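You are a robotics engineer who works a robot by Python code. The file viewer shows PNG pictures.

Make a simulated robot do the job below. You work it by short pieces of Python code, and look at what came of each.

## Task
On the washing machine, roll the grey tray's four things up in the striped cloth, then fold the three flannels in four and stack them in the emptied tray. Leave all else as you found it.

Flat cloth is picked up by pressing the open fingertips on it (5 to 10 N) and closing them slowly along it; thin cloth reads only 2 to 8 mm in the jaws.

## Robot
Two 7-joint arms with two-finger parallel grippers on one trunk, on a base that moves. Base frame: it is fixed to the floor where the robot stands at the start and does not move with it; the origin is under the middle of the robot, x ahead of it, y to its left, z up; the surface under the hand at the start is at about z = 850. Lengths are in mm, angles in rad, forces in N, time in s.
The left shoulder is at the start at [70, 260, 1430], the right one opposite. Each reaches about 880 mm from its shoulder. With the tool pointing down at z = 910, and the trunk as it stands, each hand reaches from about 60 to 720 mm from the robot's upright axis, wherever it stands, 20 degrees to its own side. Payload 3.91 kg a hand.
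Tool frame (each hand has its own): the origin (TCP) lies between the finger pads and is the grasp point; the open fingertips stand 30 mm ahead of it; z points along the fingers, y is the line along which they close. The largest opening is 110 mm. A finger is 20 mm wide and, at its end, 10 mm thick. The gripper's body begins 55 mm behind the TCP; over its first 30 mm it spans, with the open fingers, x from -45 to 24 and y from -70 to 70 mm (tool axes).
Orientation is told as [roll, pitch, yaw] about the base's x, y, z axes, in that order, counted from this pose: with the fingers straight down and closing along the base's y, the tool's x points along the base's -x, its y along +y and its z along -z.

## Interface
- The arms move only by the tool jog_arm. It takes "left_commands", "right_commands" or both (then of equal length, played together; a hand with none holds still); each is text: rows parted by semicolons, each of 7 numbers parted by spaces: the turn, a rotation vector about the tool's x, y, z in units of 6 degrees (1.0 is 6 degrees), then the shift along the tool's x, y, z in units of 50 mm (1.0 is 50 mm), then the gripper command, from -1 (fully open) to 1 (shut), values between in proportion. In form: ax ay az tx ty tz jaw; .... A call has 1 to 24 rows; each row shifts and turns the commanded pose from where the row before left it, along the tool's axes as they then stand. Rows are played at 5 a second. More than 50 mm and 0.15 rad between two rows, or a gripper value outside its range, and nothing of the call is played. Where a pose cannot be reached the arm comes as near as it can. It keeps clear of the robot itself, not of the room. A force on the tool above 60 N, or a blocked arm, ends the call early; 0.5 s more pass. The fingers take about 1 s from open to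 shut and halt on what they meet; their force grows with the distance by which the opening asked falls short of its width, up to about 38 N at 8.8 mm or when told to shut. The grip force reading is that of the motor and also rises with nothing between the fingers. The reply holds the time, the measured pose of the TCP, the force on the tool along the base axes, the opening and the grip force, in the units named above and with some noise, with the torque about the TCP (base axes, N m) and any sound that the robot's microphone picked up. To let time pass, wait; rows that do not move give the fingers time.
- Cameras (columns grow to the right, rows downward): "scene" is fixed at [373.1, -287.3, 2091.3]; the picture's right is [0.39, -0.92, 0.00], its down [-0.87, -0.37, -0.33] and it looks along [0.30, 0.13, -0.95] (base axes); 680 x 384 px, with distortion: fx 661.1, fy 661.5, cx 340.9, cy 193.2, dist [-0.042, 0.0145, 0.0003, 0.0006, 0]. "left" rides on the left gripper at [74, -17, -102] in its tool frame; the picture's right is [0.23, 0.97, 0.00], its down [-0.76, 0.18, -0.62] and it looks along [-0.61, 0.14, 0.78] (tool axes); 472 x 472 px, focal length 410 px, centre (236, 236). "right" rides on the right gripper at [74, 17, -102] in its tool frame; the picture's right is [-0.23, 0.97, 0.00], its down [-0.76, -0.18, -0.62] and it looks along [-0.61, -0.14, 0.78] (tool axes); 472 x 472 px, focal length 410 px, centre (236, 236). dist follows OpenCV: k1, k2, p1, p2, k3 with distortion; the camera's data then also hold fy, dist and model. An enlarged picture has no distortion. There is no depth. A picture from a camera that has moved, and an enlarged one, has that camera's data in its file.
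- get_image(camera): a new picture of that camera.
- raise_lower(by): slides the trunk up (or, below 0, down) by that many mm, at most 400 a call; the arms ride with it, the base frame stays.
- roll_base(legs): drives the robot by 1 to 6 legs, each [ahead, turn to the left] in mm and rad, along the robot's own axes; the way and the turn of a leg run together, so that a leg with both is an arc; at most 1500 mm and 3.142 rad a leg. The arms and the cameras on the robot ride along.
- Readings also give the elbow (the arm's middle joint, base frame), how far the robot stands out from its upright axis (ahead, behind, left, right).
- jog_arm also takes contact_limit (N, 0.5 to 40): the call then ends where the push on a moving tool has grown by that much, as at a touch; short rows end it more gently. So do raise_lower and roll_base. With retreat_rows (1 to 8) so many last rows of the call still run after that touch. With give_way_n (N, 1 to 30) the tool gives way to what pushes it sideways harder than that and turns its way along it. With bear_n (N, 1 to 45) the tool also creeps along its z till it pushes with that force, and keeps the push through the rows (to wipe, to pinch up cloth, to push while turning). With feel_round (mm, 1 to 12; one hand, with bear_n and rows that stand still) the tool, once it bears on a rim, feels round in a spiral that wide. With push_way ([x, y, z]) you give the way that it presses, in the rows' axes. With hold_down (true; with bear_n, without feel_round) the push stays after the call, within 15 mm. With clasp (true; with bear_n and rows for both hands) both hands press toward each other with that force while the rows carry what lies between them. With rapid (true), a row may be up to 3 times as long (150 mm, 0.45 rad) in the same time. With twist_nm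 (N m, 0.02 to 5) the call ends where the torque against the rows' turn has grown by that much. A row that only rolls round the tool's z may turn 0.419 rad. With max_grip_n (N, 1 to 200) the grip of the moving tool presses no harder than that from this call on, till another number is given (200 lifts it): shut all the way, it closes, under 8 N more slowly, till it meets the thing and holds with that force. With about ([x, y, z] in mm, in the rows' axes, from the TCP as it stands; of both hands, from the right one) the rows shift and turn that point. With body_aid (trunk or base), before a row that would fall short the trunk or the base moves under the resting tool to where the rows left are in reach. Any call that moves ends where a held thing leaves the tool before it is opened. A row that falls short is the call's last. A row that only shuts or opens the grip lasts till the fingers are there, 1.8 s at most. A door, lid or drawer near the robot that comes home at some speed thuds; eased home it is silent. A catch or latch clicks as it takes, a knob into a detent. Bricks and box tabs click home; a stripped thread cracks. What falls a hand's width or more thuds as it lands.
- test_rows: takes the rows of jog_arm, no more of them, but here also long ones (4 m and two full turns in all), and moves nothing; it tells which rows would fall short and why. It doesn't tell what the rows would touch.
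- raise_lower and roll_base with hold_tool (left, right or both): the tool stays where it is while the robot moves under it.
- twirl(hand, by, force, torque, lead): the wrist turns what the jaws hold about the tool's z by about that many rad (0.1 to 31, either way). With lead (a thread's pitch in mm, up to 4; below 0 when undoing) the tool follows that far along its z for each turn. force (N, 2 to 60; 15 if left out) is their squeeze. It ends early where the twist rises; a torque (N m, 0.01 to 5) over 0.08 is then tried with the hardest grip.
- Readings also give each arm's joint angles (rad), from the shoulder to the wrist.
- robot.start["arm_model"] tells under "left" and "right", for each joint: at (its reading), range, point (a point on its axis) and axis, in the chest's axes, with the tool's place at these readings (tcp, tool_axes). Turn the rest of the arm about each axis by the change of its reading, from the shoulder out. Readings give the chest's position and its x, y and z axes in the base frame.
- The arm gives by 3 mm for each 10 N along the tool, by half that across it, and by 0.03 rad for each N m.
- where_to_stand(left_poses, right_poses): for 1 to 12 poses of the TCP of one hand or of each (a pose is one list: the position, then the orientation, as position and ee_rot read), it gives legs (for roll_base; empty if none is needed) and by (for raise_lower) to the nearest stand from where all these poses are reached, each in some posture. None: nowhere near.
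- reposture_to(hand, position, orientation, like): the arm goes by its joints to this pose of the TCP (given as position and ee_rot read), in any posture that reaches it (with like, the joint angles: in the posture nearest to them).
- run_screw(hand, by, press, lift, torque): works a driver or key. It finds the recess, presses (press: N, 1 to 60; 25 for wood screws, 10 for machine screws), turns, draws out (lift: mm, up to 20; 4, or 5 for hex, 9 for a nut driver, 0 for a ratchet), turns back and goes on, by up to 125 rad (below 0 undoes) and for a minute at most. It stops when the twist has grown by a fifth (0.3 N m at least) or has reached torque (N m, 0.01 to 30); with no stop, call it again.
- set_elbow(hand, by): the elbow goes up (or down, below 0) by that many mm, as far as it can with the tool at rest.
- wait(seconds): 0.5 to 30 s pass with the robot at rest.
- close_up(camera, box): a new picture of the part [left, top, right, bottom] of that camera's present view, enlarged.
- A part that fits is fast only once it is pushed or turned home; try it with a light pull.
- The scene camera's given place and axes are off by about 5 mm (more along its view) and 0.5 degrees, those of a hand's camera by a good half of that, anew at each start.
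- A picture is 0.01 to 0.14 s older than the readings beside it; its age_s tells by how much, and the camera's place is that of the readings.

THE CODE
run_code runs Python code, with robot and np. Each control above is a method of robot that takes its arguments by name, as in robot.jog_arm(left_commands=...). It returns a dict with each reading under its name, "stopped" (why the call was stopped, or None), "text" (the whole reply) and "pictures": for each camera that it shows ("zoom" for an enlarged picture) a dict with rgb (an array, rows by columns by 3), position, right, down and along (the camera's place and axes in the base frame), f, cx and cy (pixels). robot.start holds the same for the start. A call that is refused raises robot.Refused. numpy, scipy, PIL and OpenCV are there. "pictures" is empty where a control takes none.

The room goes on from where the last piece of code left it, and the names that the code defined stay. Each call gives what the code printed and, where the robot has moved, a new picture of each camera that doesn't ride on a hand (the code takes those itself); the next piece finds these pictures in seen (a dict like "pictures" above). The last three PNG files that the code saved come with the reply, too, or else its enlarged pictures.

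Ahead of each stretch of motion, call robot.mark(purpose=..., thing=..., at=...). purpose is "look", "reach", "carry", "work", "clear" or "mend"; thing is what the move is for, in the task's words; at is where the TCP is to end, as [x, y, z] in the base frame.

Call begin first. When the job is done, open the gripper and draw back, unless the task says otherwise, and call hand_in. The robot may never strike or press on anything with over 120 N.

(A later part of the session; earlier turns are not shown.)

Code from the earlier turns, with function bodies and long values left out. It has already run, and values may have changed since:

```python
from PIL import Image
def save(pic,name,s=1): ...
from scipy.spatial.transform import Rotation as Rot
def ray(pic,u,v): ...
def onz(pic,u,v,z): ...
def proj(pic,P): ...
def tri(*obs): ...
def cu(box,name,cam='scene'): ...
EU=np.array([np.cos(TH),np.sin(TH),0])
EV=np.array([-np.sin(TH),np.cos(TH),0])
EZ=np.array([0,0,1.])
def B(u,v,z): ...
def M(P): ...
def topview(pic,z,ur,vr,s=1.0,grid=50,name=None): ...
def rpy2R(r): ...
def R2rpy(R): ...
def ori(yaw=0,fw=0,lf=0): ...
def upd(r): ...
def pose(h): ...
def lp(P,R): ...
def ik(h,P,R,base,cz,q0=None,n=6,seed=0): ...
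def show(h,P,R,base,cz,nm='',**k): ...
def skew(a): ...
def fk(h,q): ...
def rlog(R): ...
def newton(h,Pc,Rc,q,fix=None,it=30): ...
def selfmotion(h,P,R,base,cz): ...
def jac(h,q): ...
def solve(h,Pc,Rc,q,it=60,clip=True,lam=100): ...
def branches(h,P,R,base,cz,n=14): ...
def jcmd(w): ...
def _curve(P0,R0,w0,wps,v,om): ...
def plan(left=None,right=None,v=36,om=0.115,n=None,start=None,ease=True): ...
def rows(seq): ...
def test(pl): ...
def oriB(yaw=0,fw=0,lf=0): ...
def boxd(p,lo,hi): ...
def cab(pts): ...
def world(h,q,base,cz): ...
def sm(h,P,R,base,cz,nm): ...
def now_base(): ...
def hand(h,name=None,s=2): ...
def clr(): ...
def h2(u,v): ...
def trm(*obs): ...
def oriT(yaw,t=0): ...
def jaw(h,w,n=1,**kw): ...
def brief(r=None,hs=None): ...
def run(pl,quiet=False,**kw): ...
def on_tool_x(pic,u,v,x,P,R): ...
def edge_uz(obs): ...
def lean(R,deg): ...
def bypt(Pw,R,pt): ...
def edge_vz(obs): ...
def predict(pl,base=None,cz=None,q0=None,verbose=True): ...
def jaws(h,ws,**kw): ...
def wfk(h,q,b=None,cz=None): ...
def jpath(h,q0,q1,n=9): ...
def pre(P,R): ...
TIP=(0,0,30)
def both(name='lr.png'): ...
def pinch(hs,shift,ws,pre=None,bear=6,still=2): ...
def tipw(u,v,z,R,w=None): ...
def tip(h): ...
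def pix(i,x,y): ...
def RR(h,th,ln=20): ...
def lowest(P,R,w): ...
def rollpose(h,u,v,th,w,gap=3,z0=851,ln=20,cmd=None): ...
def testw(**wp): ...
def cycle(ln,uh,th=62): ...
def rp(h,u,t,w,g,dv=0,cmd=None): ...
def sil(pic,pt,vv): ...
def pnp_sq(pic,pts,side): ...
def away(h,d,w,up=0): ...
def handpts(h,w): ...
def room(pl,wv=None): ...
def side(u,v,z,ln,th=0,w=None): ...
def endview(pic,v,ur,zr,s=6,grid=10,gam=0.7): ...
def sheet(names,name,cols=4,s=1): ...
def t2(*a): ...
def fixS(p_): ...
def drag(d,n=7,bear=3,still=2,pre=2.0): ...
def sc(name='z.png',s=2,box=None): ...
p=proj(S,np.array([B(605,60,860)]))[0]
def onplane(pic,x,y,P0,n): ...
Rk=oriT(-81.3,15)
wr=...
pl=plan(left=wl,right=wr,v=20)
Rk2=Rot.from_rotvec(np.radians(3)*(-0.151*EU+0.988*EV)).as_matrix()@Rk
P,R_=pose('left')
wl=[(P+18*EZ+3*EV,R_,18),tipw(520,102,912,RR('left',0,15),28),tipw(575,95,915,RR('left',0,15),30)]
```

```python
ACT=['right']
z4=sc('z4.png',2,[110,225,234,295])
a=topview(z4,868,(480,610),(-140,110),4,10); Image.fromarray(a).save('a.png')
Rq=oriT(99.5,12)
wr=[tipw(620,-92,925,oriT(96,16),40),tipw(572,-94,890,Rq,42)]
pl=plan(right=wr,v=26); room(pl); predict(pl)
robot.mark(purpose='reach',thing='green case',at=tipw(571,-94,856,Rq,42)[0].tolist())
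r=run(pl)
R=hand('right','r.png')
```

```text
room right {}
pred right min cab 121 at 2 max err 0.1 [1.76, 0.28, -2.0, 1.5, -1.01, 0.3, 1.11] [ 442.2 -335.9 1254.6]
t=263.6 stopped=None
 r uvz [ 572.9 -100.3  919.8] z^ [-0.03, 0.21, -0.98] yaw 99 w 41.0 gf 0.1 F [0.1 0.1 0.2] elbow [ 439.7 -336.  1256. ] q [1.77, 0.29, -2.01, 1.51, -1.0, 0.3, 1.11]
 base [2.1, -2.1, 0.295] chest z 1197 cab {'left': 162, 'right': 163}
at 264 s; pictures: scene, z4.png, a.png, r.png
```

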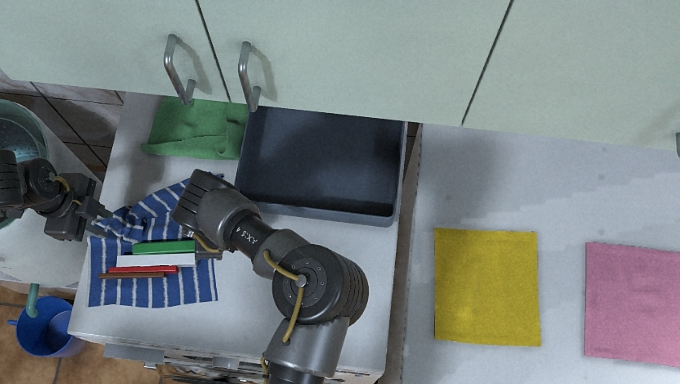

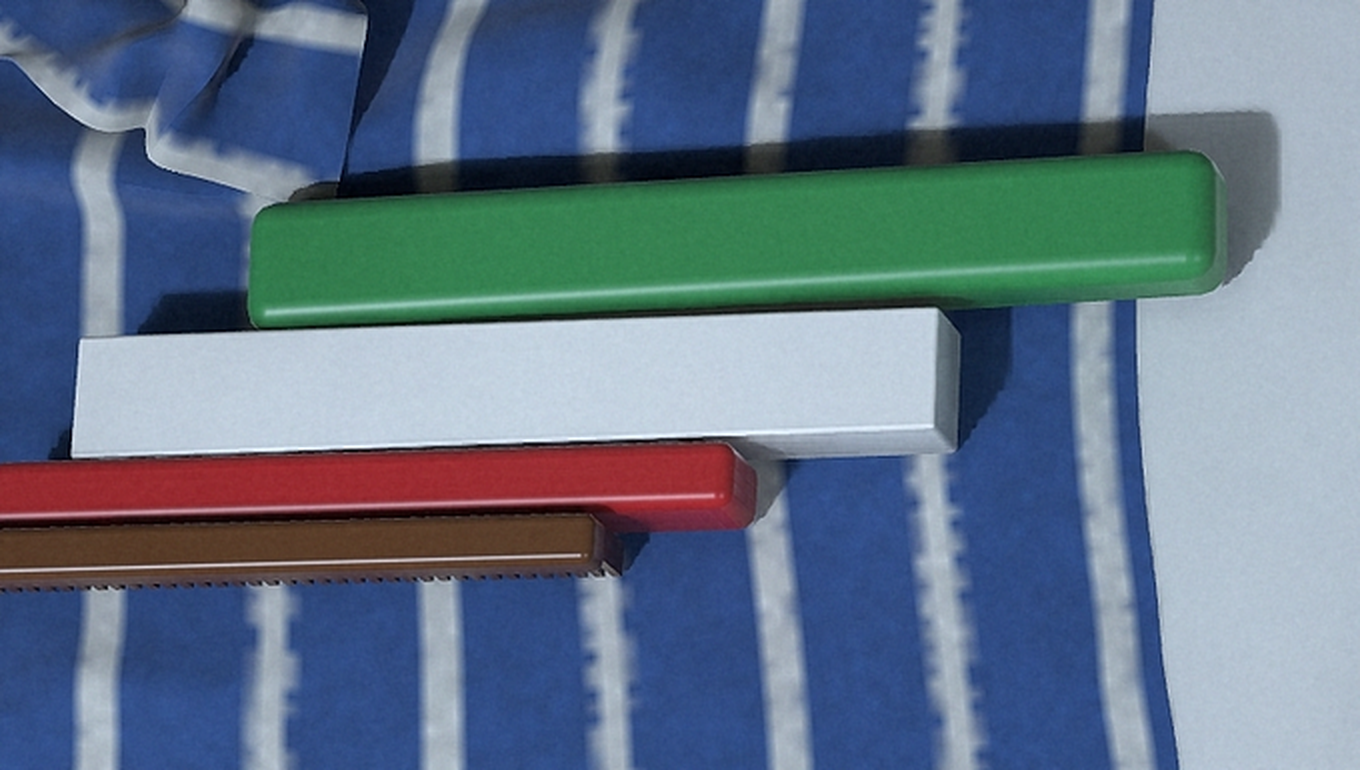

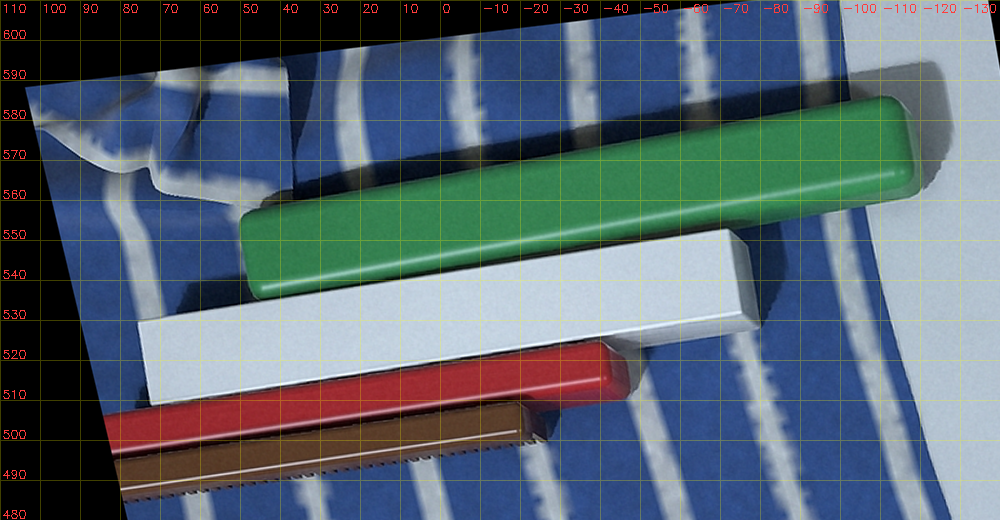

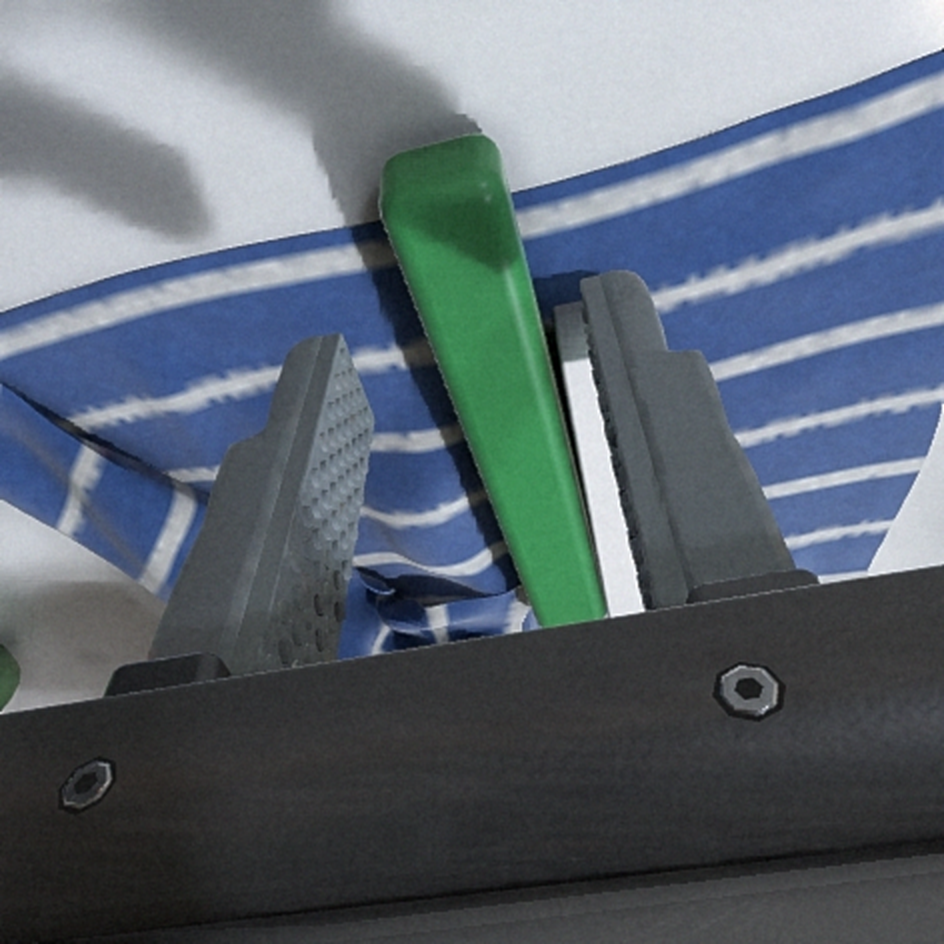

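```python
Rq=oriT(100,10)
r=run(plan(right=[tipw(571,-93,870,Rq,38),tipw(571,-92,858,Rq,34)],v=16),quiet=True)
r=jaw('right',0,max_grip_n=22); brief(r)
Rq2=oriT(98.7,10)
wr=[tipw(573,-92,878,Rq,0),tipw(560,-78,895,Rq,0),tipw(532,-47,894,Rq2,0),tipw(528,-43,884,Rq2,0)]
robot.mark(purpose='carry',thing='green case',at=tipw(528,-43,879.5,Rq2,0)[0].tolist())
r=run(plan(right=wr,v=16))
L,R=both('lr.png'); z4=sc('z4.png',2,[90,225,214,295])
```

```text
t=265.8 stopped=None
 r uvz [571.5 -97.3 886.9] z^ [-0.03, 0.17, -0.99] yaw 100 w 23.0 gf 22.7 F [0.5 0.3 0.3] elbow [ 445.4 -320.  1236. ] q [1.71, 0.24, -2.04, 1.46, -1.0, 0.27, 1.1]
 base [2.1, -2.1, 0.295] chest z 1197 cab {'left': 162, 'right': 186}
t=267.8 stopped=None
 r uvz [528.2 -48.1 913.4] z^ [-0.02, 0.17, -0.99] yaw 99 w 23.0 gf 22.3 F [0.3 0.1 0. ] elbow [ 446.2 -299.4 1254. ] q [1.75, 0.19, -1.97, 1.62, -1.04, 0.2, 1.31]
 base [2.1, -2.1, 0.295] chest z 1198 cab {'left': 162, 'right': 185}
at 268 s; pictures: scene, lr.png, z4.png
```

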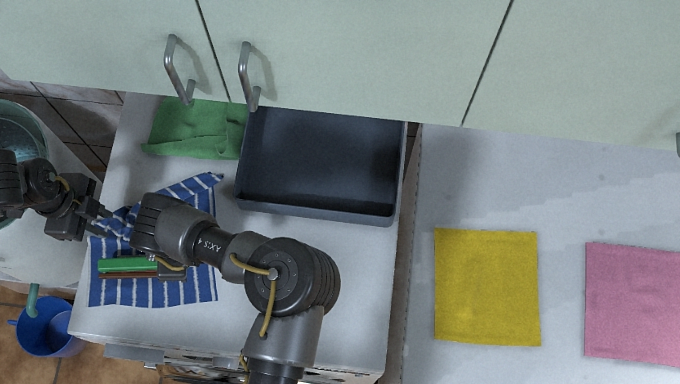

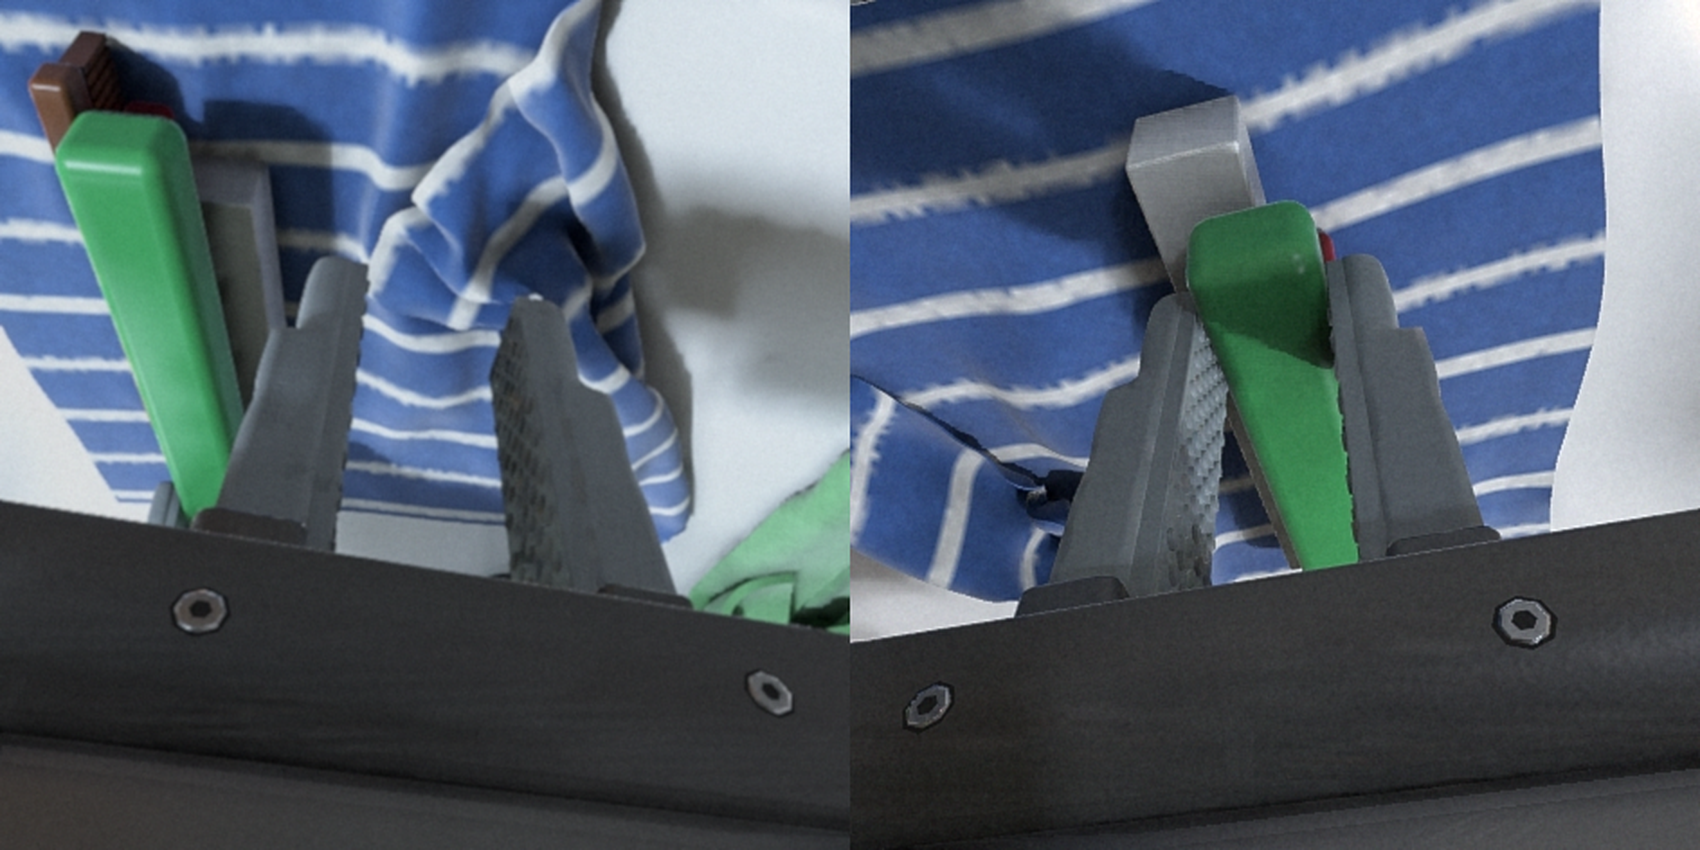

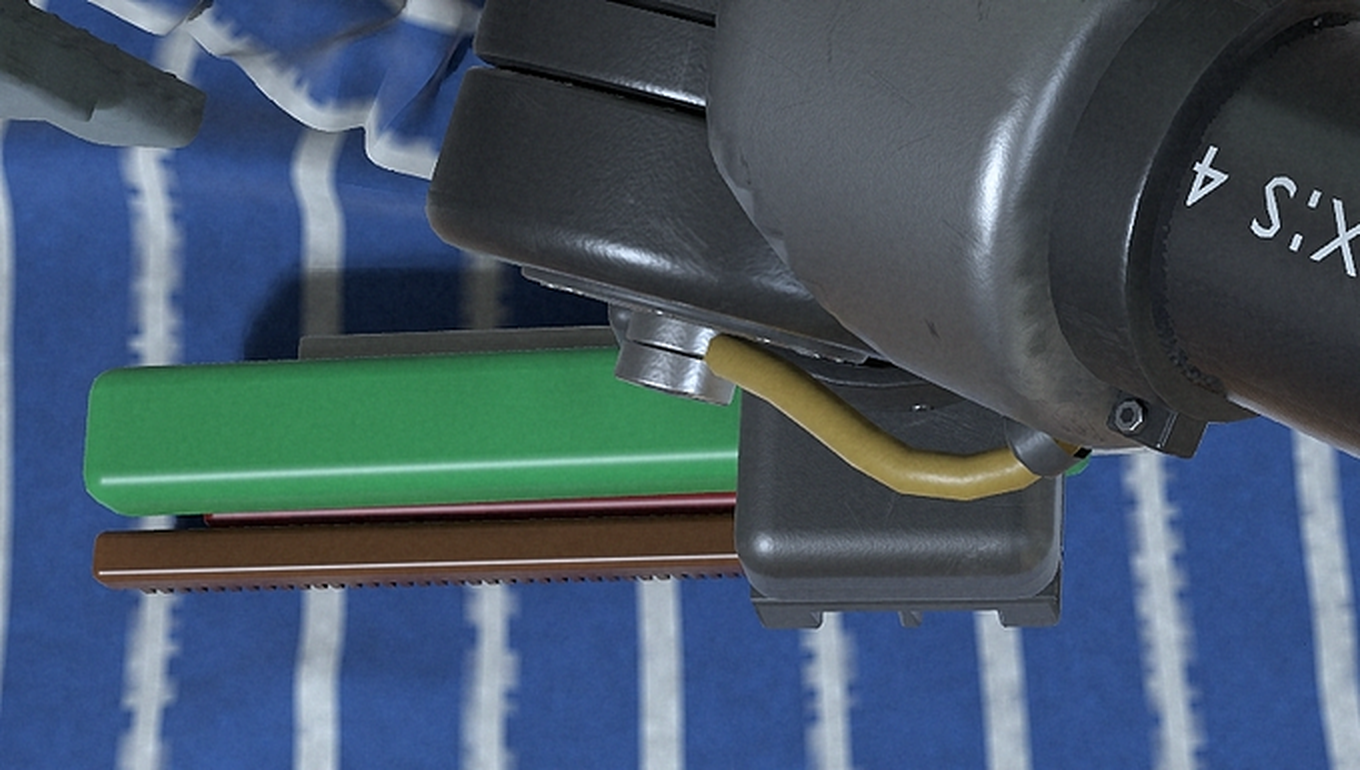

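```python
r=run(plan(right=[tipw(529.5,-43,877,Rq2,0)],v=3,ease=False),contact_limit=1.5)
r=jaw('right',33,max_grip_n=200)
wr=[tipw(529,-46,900,Rq2,40),tipw(530,-70,918,oriT(98.7,20),58)]
robot.mark(purpose='clear',thing='green case',at=wr[-1][0].tolist())
r=run(plan(right=wr,v=20))
L,R=both('lr.png'); z3=sc('z3.png',2,[int(p[0]-57),int(p[1]-22),int(p[0]+57),int(p[1]+42)])
```

```text
t=269.2 stopped=stopped in row 3 (right hand): the force on the tool changed by as much as was asked; the commanded pose now l
 r uvz [530.7 -47.9 908.3] z^ [-0.02, 0.17, -0.98] yaw 98 w 23.0 gf 22.6 F [-0.1  0.1  0.6] elbow [ 446.2 -299.4 1249. ] q [1.74, 0.19, -1.97, 1.61, -1.03, 0.2, 1.3]
 base [2.1, -2.1, 0.295] chest z 1198 cab {'left': 162, 'right': 188}
t=271.2 stopped=None
 r uvz [531.7 -79.8 946.2] z^ [-0.05, 0.34, -0.94] yaw 99 w 58.1 gf 0.2 F [0.2 0.5 0.3] elbow [ 430.1 -372.8 1255. ] q [1.75, 0.39, -1.89, 1.7, -0.97, 0.26, 1.23]
 base [2.1, -2.1, 0.295] chest z 1198 cab {'left': 162, 'right': 171}
at 271 s; pictures: scene, lr.png, z3.png
```

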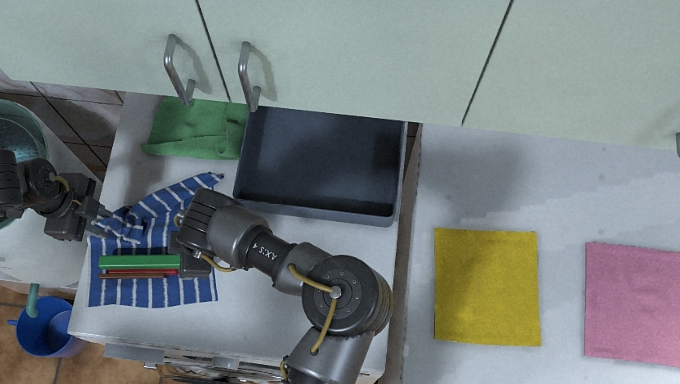

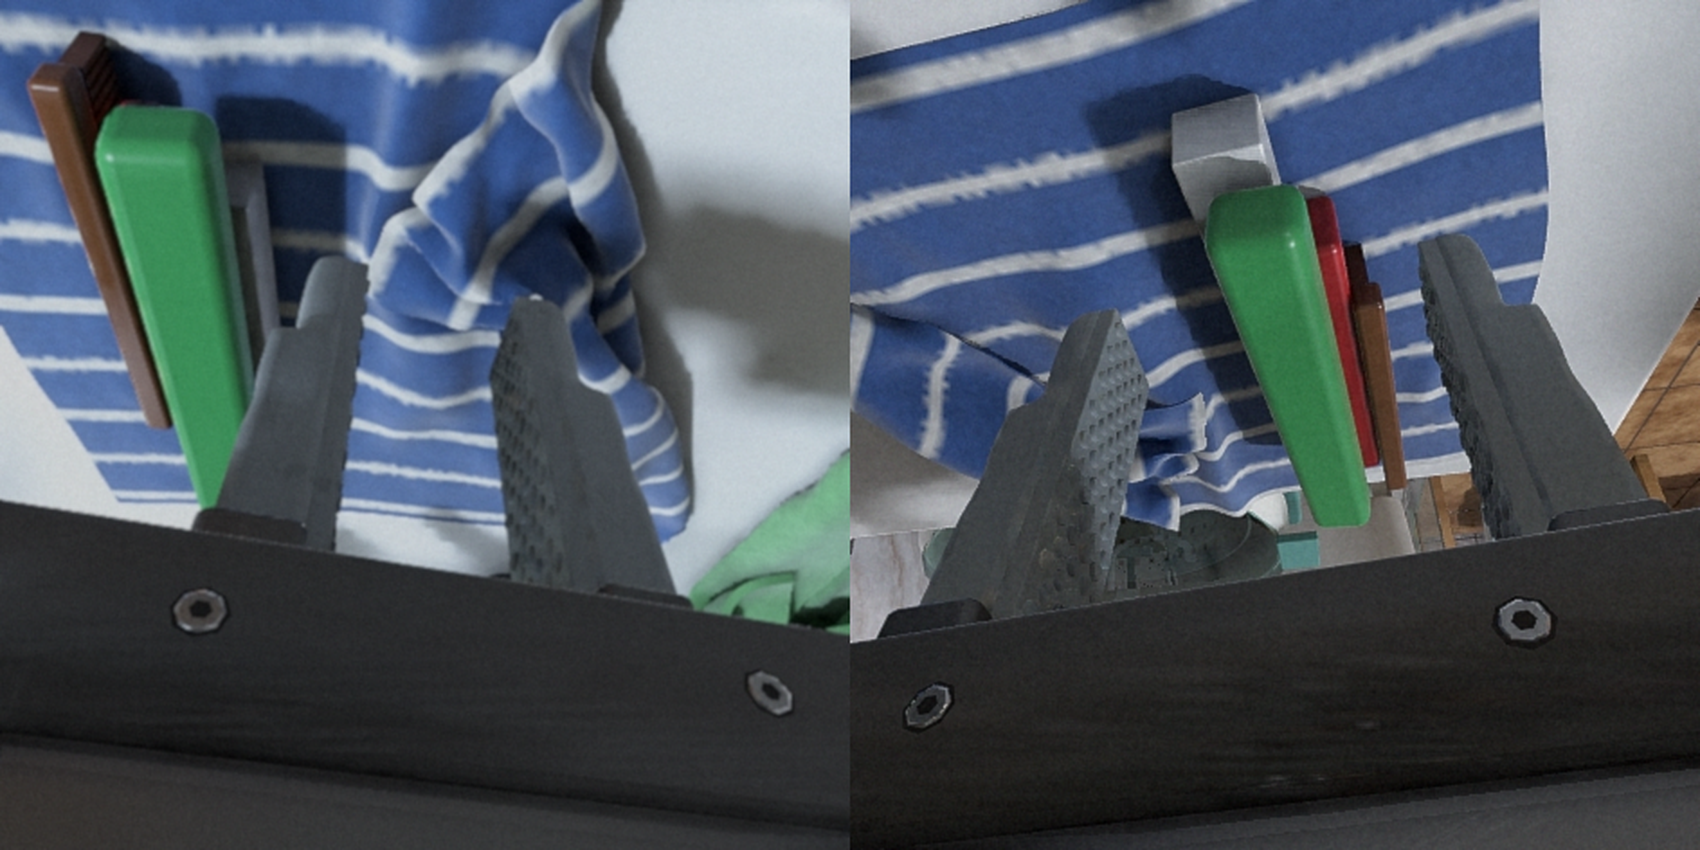

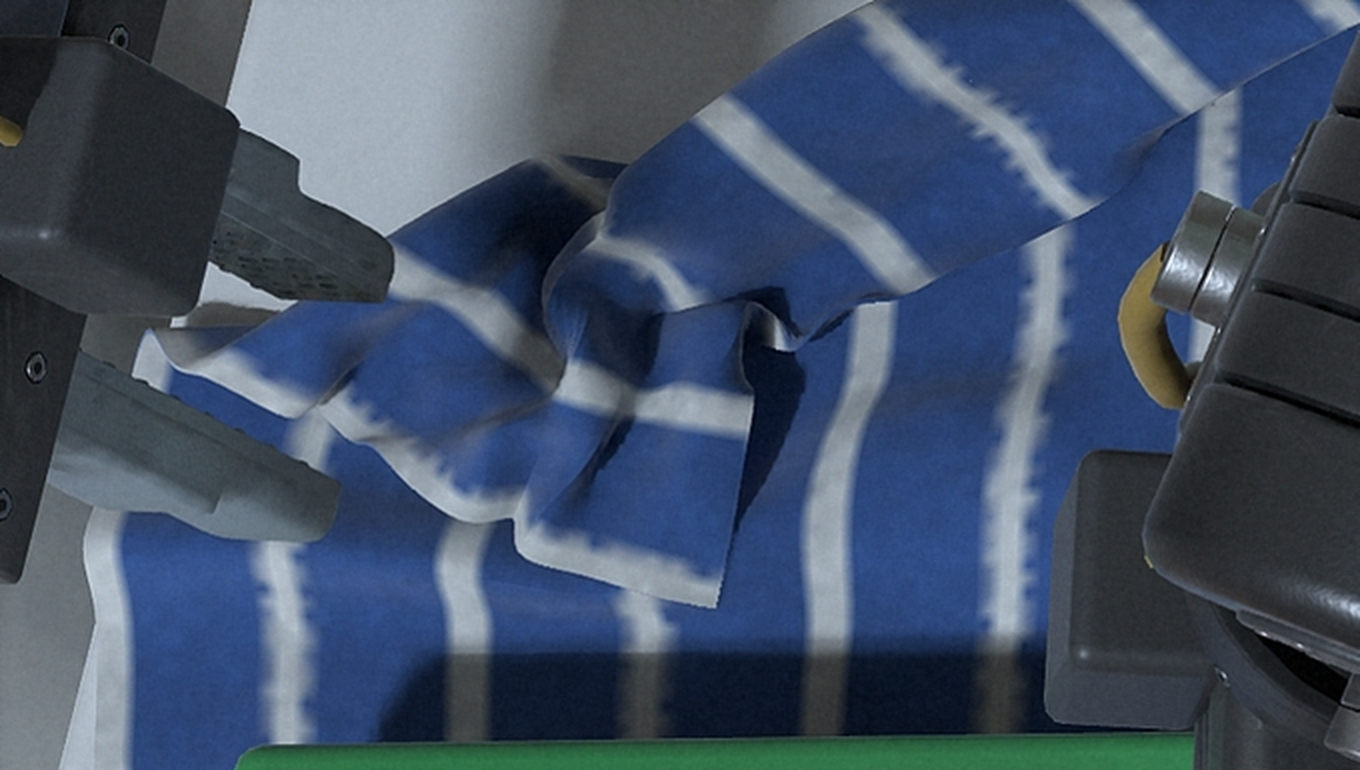

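```python
print('stripe2 edge', trm((z3,*h2(748,437)),(L,*pix(0,449,326))), trm((z3,*h2(752,400)),(L,*pix(0,472,328))))
print('corner', trm((z3,*h2(716,606)),(R,*pix(1,1204,394))))
print('ridge', trm((z3,*h2(520,552)),(L,*pix(0,385,222))))
print('ridge2', trm((z3,*h2(460,515)),(L,*pix(0,413,200))))
print('arch', trm((z3,*h2(748,305)),(L,*pix(0,535,300))))
topview(z3,858,(530,660),(0,140),7,10,'tv2.png')
z2=cu([130,190,230,290],'z2.png','right'); save(z2,'z2.png',2)
```

```text
stripe2 edge (array([589.6,  40.3, 862.5]), array([1.9, 1.9])) (array([596.3,  41.2, 862.2]), array([2.2, 2.2]))
corner (array([559.8,  39.8, 860.9]), array([0.4, 0.4]))
ridge (array([564.8,  73. , 862.1]), array([0.5, 0.5]))
ridge2 (array([569.9,  83.4, 864.1]), array([1.1, 1.1]))
arch (array([614.6,  48.9, 852.6]), array([2., 2.]))
at 271 s; pictures: tv2.png, z2.png
```

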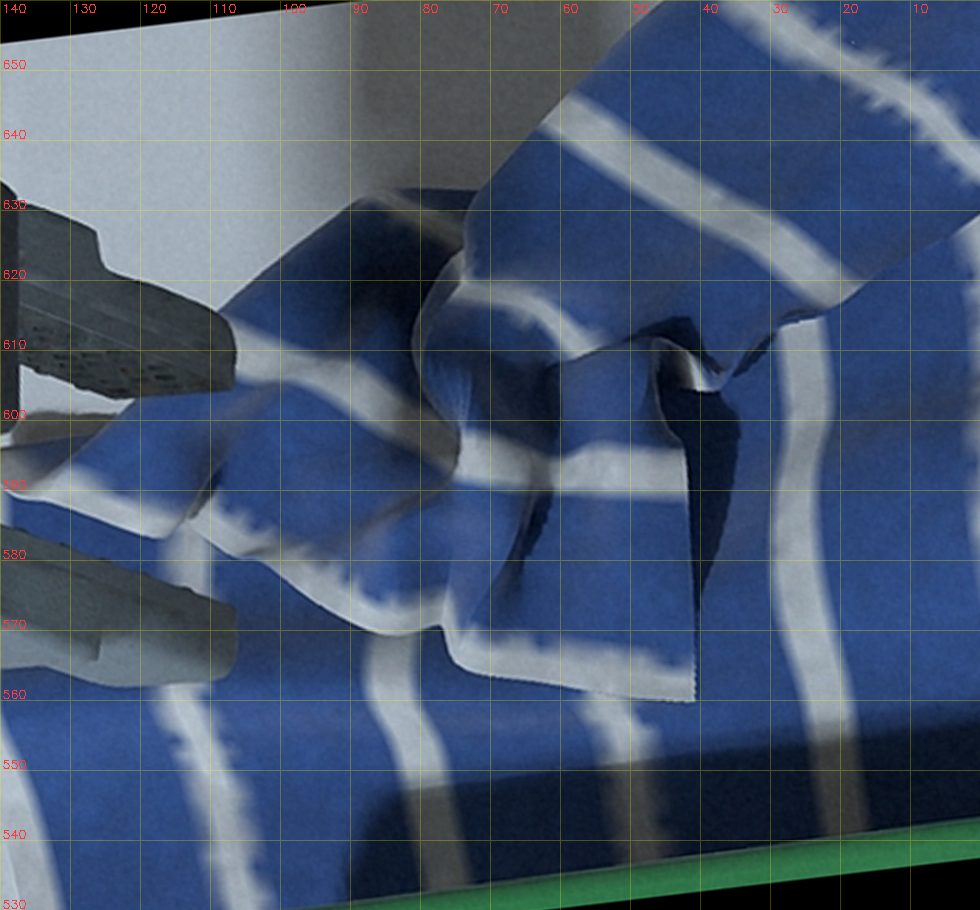

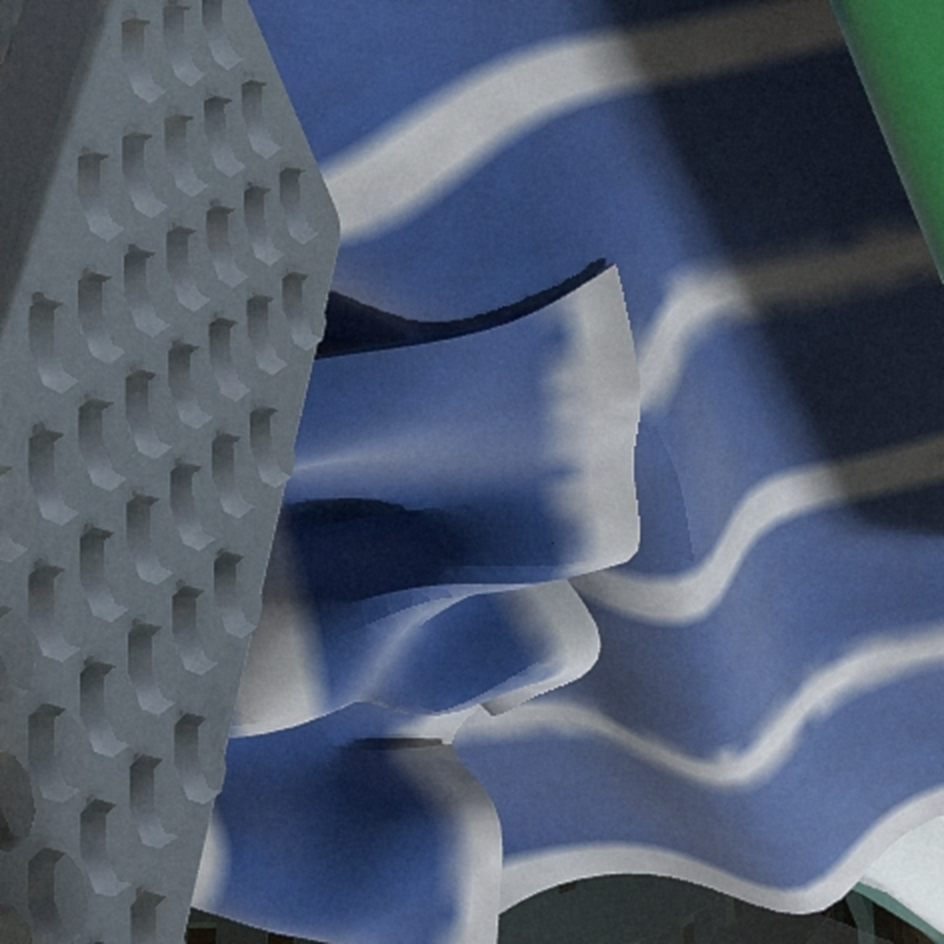

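```python
print(robot.start['arm_model']['left']['range'])
ACT=['left']
Rk=ori(-15,8,-9)   # fingers lean forward 8, toward -v 9
for s_ in (-1,1):
    Pq=bypt(B(590,44,858),Rk,TIP); print(s_, M(Pq+Rk@np.array([0,s_*14,30])))
wl=[tipw(585,62,905,ori(-45,6,-12),28),tipw(590,45,880,Rk,28),tipw(590,45,866,Rk,28)]
pl=plan(left=wl,v=20); room(pl); predict(pl); test(pl)
```

```text
[[-1.15192, 2.96706], [-0.40143, 2.56563], [-2.56563, 2.56563], [0.03491, 2.51327], [-1.46608, 1.46608], [-2.00713, 2.00713], [-3.00197, 3.00197]]
-1 [586.4  30.6 859.6]
1 [593.6  57.4 856.4]
room left {('finger', 'machine'): (np.float64(12.4), 14.0)}
pred left min cab 161 at 4 max err 0.3 [1.65, 0.15, -1.89, 1.44, -1.09, 0.03, 2.61] [ 445.5  292.  1220.1]
TEST (14 rows): every row is in reach
at 271 s; pictures: scene
```

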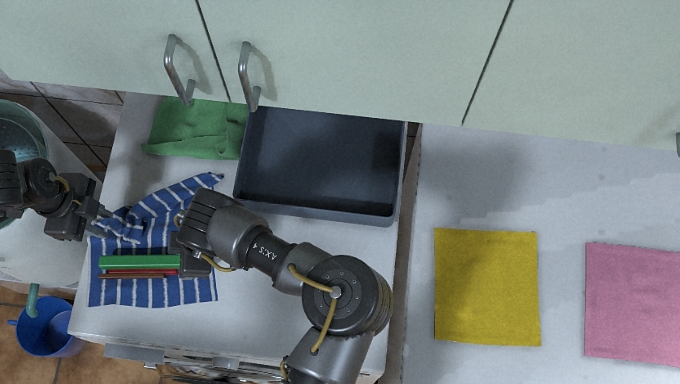

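```python
ACT=['left','right']
Rk=ori(-15,6,5)
wl=[tipw(584,66,905,ori(-50,4,-6),28),tipw(590,46,882,Rk,28),tipw(590,45,868,Rk,28)]
wr=[tipw(528,-84,918,oriT(98.7,24),58),tipw(528,-95,918,oriT(98.7,26),58),tipw(528,-96,918,oriT(98.7,26),58)]
pl=plan(left=wl,right=wr,v=20); room(pl); predict(pl); test(pl)
robot.mark(purpose='mend',thing='striped cloth',at=tipw(590,45,855,Rk,28)[0].tolist())
r=run(pl)
L,R=both('lr.png')
```

```text
room left {}
room right {}
pred left min cab 156 at 5 max err 0.2 [1.7, -0.06, -1.99, 1.24, -1.26, 0.13, 2.6] [ 443.1  212.2 1233.6]
pred right min cab 172 at 0 max err 0.0 [1.72, 0.52, -1.88, 1.75, -0.9, 0.29, 1.16] [ 417.4 -418.7 1241. ]
TEST (14 rows): every row is in reach
t=274.3 stopped=None
 l uvz [587.1  41.5 897.6] z^ [0.1, 0.09, -0.99] yaw -15 w 28.1 gf 0.0 F [ 0.1 -0.2  0.3] elbow [ 442.4  210.9 1233. ] q [1.7, -0.07, -1.99, 1.22, -1.26, 0.14, 2.59]
 r uvz [ 530.9 -109.4  945.1] z^ [-0.07, 0.43, -0.9] yaw 99 w 58.1 gf 0.1 F [0.1 0.3 0. ] elbow [ 415.6 -415.4 1241. ] q [1.72, 0.51, -1.88, 1.73, -0.92, 0.3, 1.14]
 base [2.1, -2.1, 0.295] chest z 1198 cab {'left': 185, 'right': 176}
at 274 s; pictures: scene, lr.png
```

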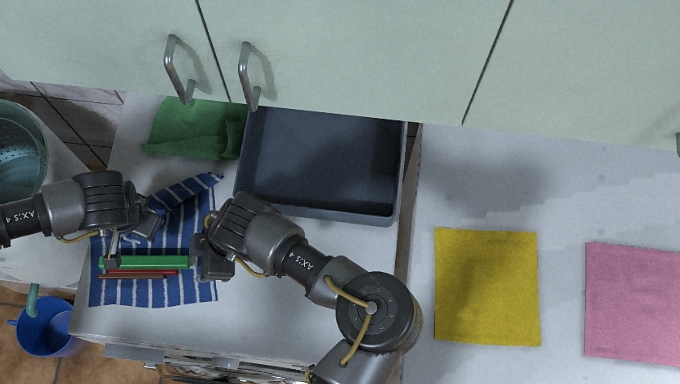

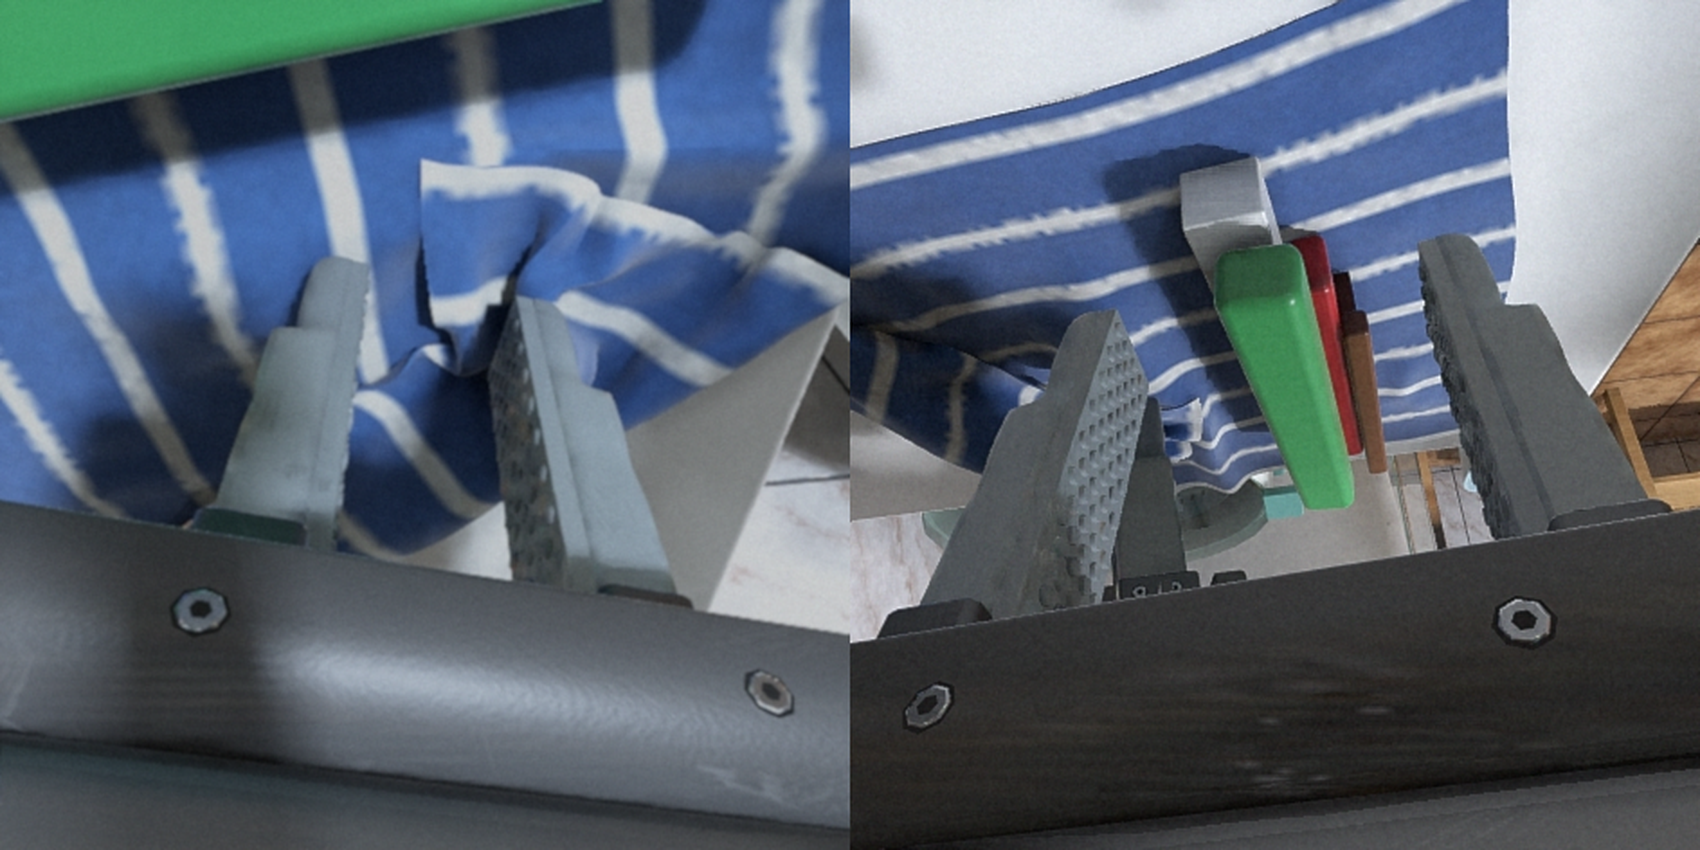

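```python
ACT=['left']
r=run(plan(left=[tipw(587,45,856,Rk,28)],v=8))
L,R=both('lr.png')
```

```text
t=275.3 stopped=None
 l uvz [583.9  43.3 886.5] z^ [0.11, 0.09, -0.99] yaw -15 w 28.1 gf 0.2 F [-0.1 -0.2  0.1] elbow [ 443.3  213.8 1226. ] q [1.68, -0.06, -1.99, 1.24, -1.25, 0.11, 2.61]
 base [2.1, -2.1, 0.295] chest z 1198 cab {'left': 195, 'right': 176}
at 275 s; pictures: scene, lr.png
```

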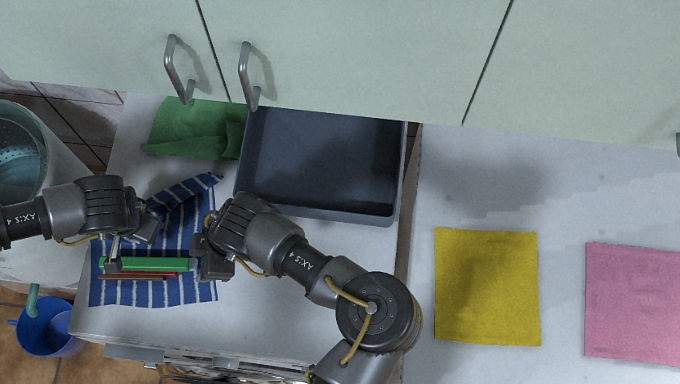

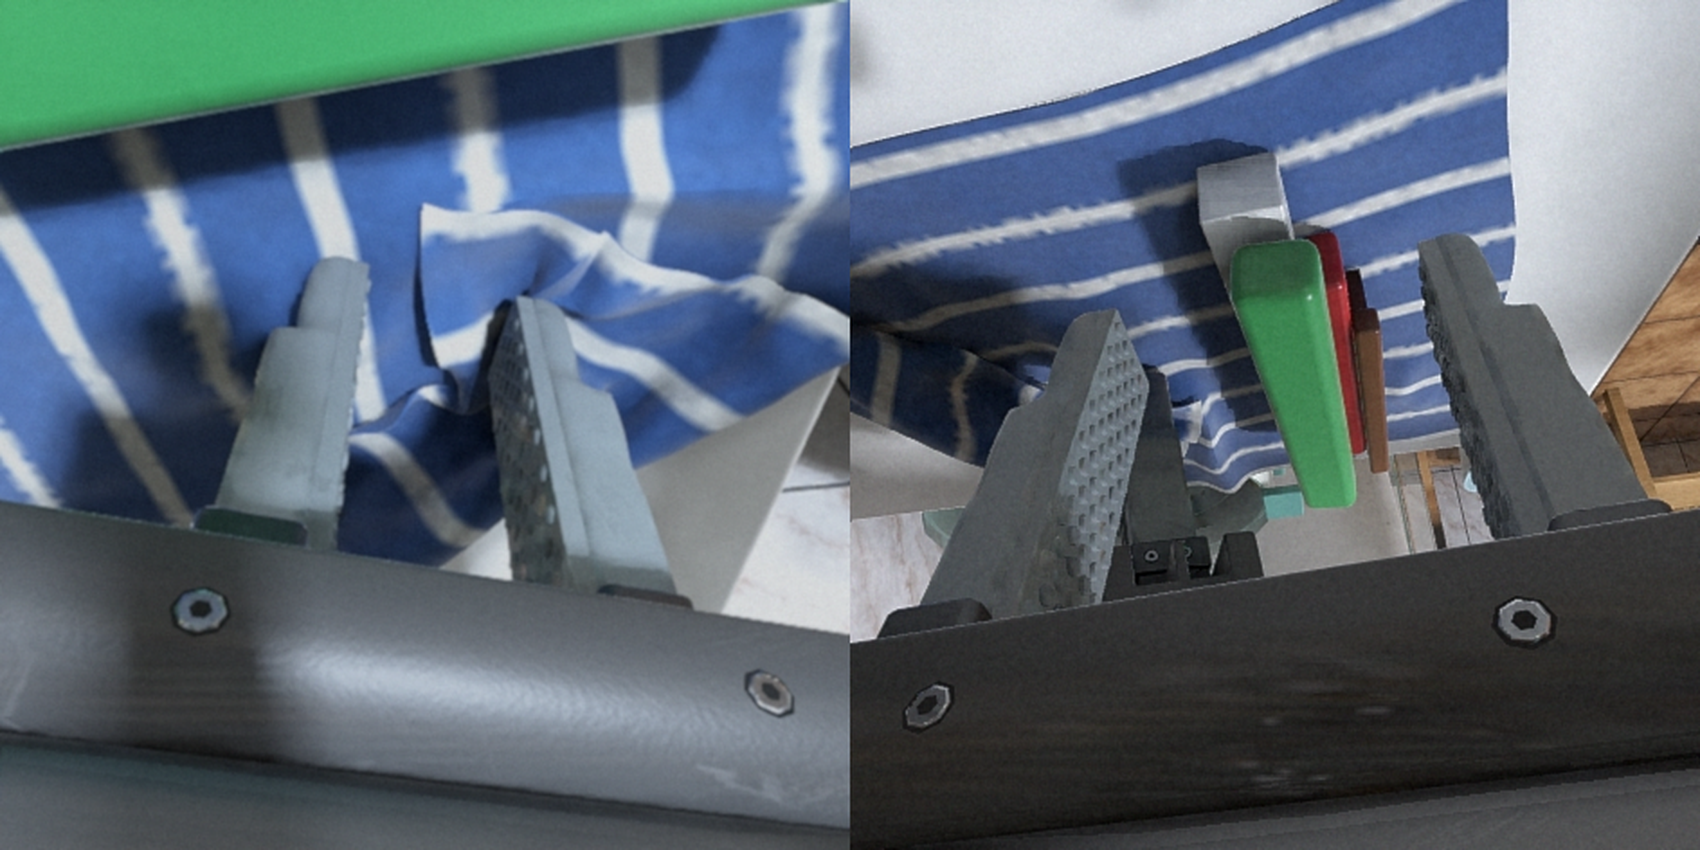

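```python
wl=[tipw(587,45.5,853.8,Rk,25),tipw(588.5,51,853.8,Rk,12),tipw(589.5,55,854.5,Rk,0)]
r=run(plan(left=wl,n=6,ease=False),quiet=True); r=jaw('left',0); brief(r)
L=hand('left','l0.png')
wl=[tipw(592,57,866,Rk,0),tipw(604,64,895,ori(-22,7,2),0)]
robot.mark(purpose='mend',thing='striped cloth',at=B(725,130,900).tolist())
r=run(plan(left=wl,v=14))
L,R=both('lr.png')
```

```text
t=277.2 stopped=None
 l uvz [586.   52.  884.1] z^ [0.11, 0.09, -0.99] yaw -15 w 1.6 gf 34.4 F [-0.2 -0.4  1. ] elbow [ 444.2  220.8 1224. ] q [1.67, -0.04, -2.0, 1.25, -1.25, 0.1, 2.6]
 base [2.1, -2.1, 0.295] chest z 1198 cab {'left': 194, 'right': 176}
t=278.7 stopped=None
 l uvz [600.4  63.3 924.4] z^ [0.12, 0.03, -0.99] yaw -22 w 1.6 gf 34.7 F [ 0.  -0.3  0. ] elbow [ 443.3  246.1 1251. ] q [1.74, 0.03, -1.96, 1.29, -1.24, 0.15, 2.45]
 base [2.0, -2.1, 0.295] chest z 1198 cab {'left': 158, 'right': 176}
at 279 s; pictures: scene, l0.png, lr.png
```

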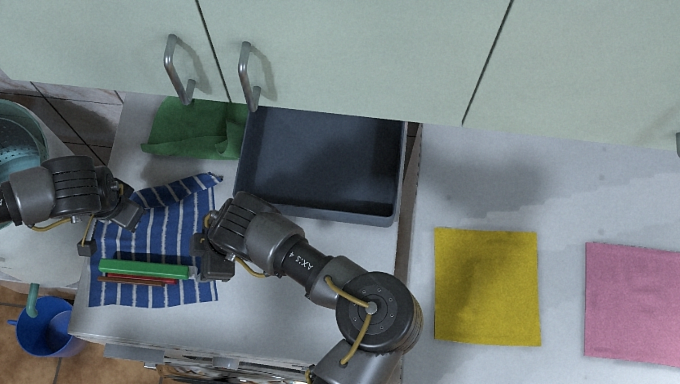

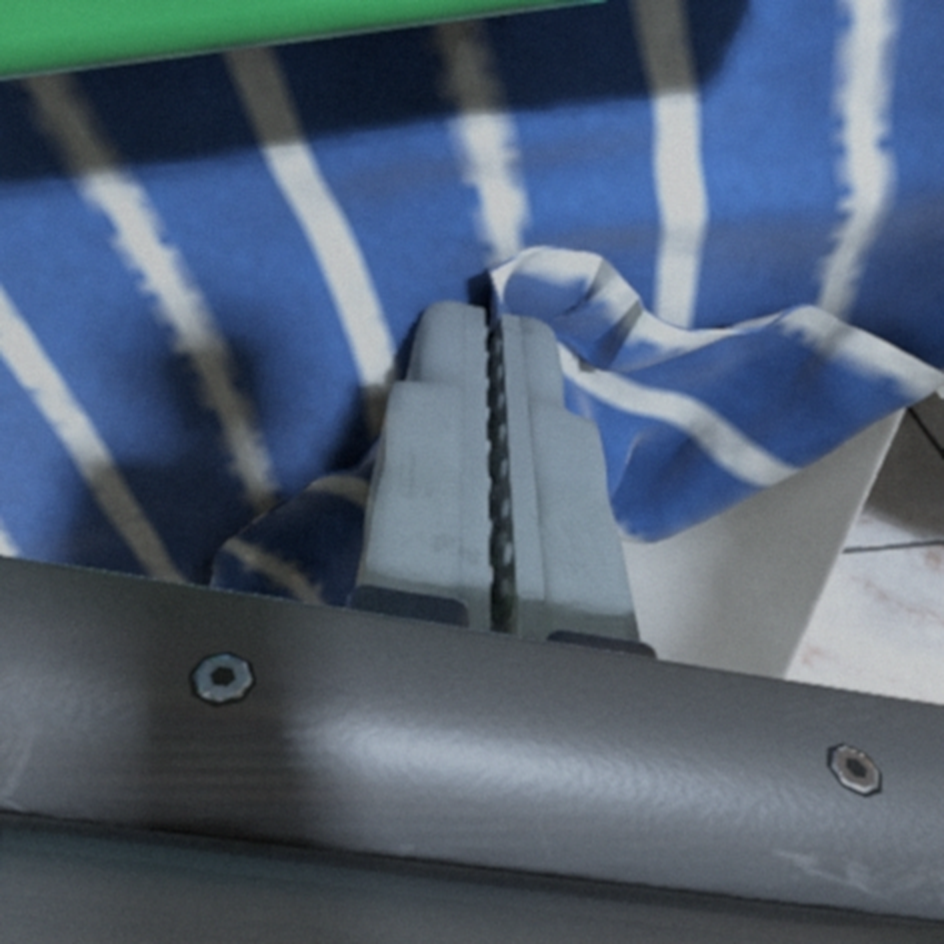

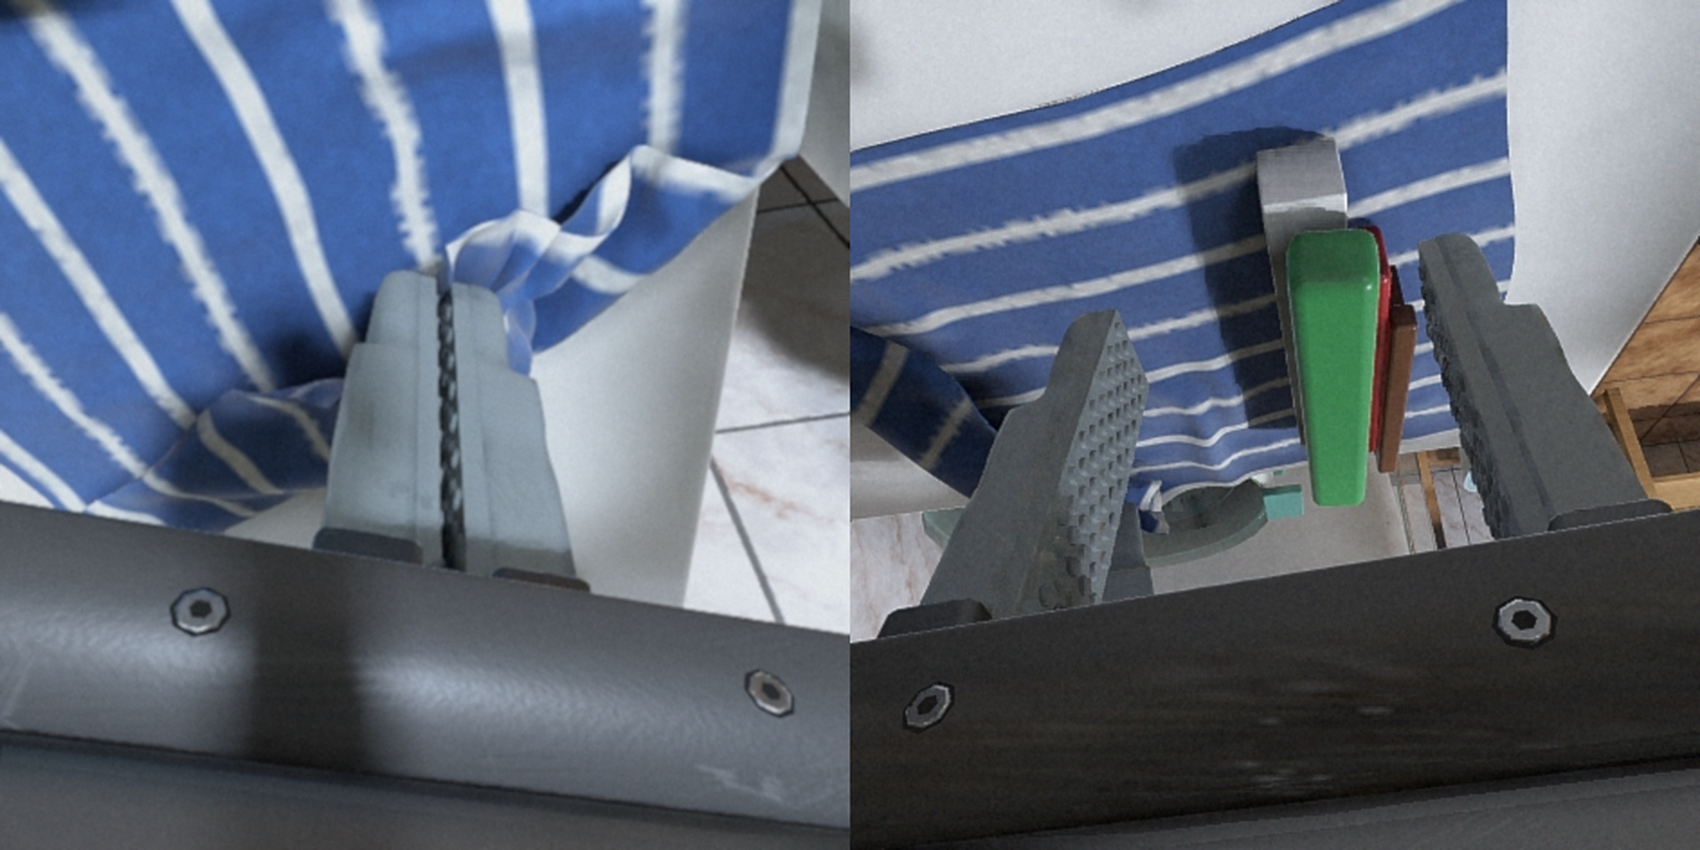

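```python
wl=[tipw(635,80,925,ori(-42,10,-4),0),tipw(690,104,920,ori(-66,18,-8),0),tipw(735,116,884,ori(-81,25,-10),0)]
pl=plan(left=wl,v=24); room(pl); predict(pl)
r=run(pl)
L,R=both('lr.png'); Z=sc()
```

```text
room left {}
pred left min cab 130 at 4 max err 0.2 [1.73, 0.16, -2.2, 1.17, -0.71, 0.06, 1.32] [ 442.7  300.4 1242. ]
t=281.5 stopped=None
 l uvz [723.1 120.2 910.5] z^ [0.42, -0.16, -0.89] yaw -76 w 1.6 gf 34.8 F [-0.1 -0.7 -0.3] elbow [ 442.1  299.5 1241. ] q [1.73, 0.16, -2.2, 1.16, -0.71, 0.07, 1.31]
 base [2.0, -2.1, 0.295] chest z 1197 cab {'left': 180, 'right': 176}
at 282 s; pictures: scene, lr.png, z.png
```

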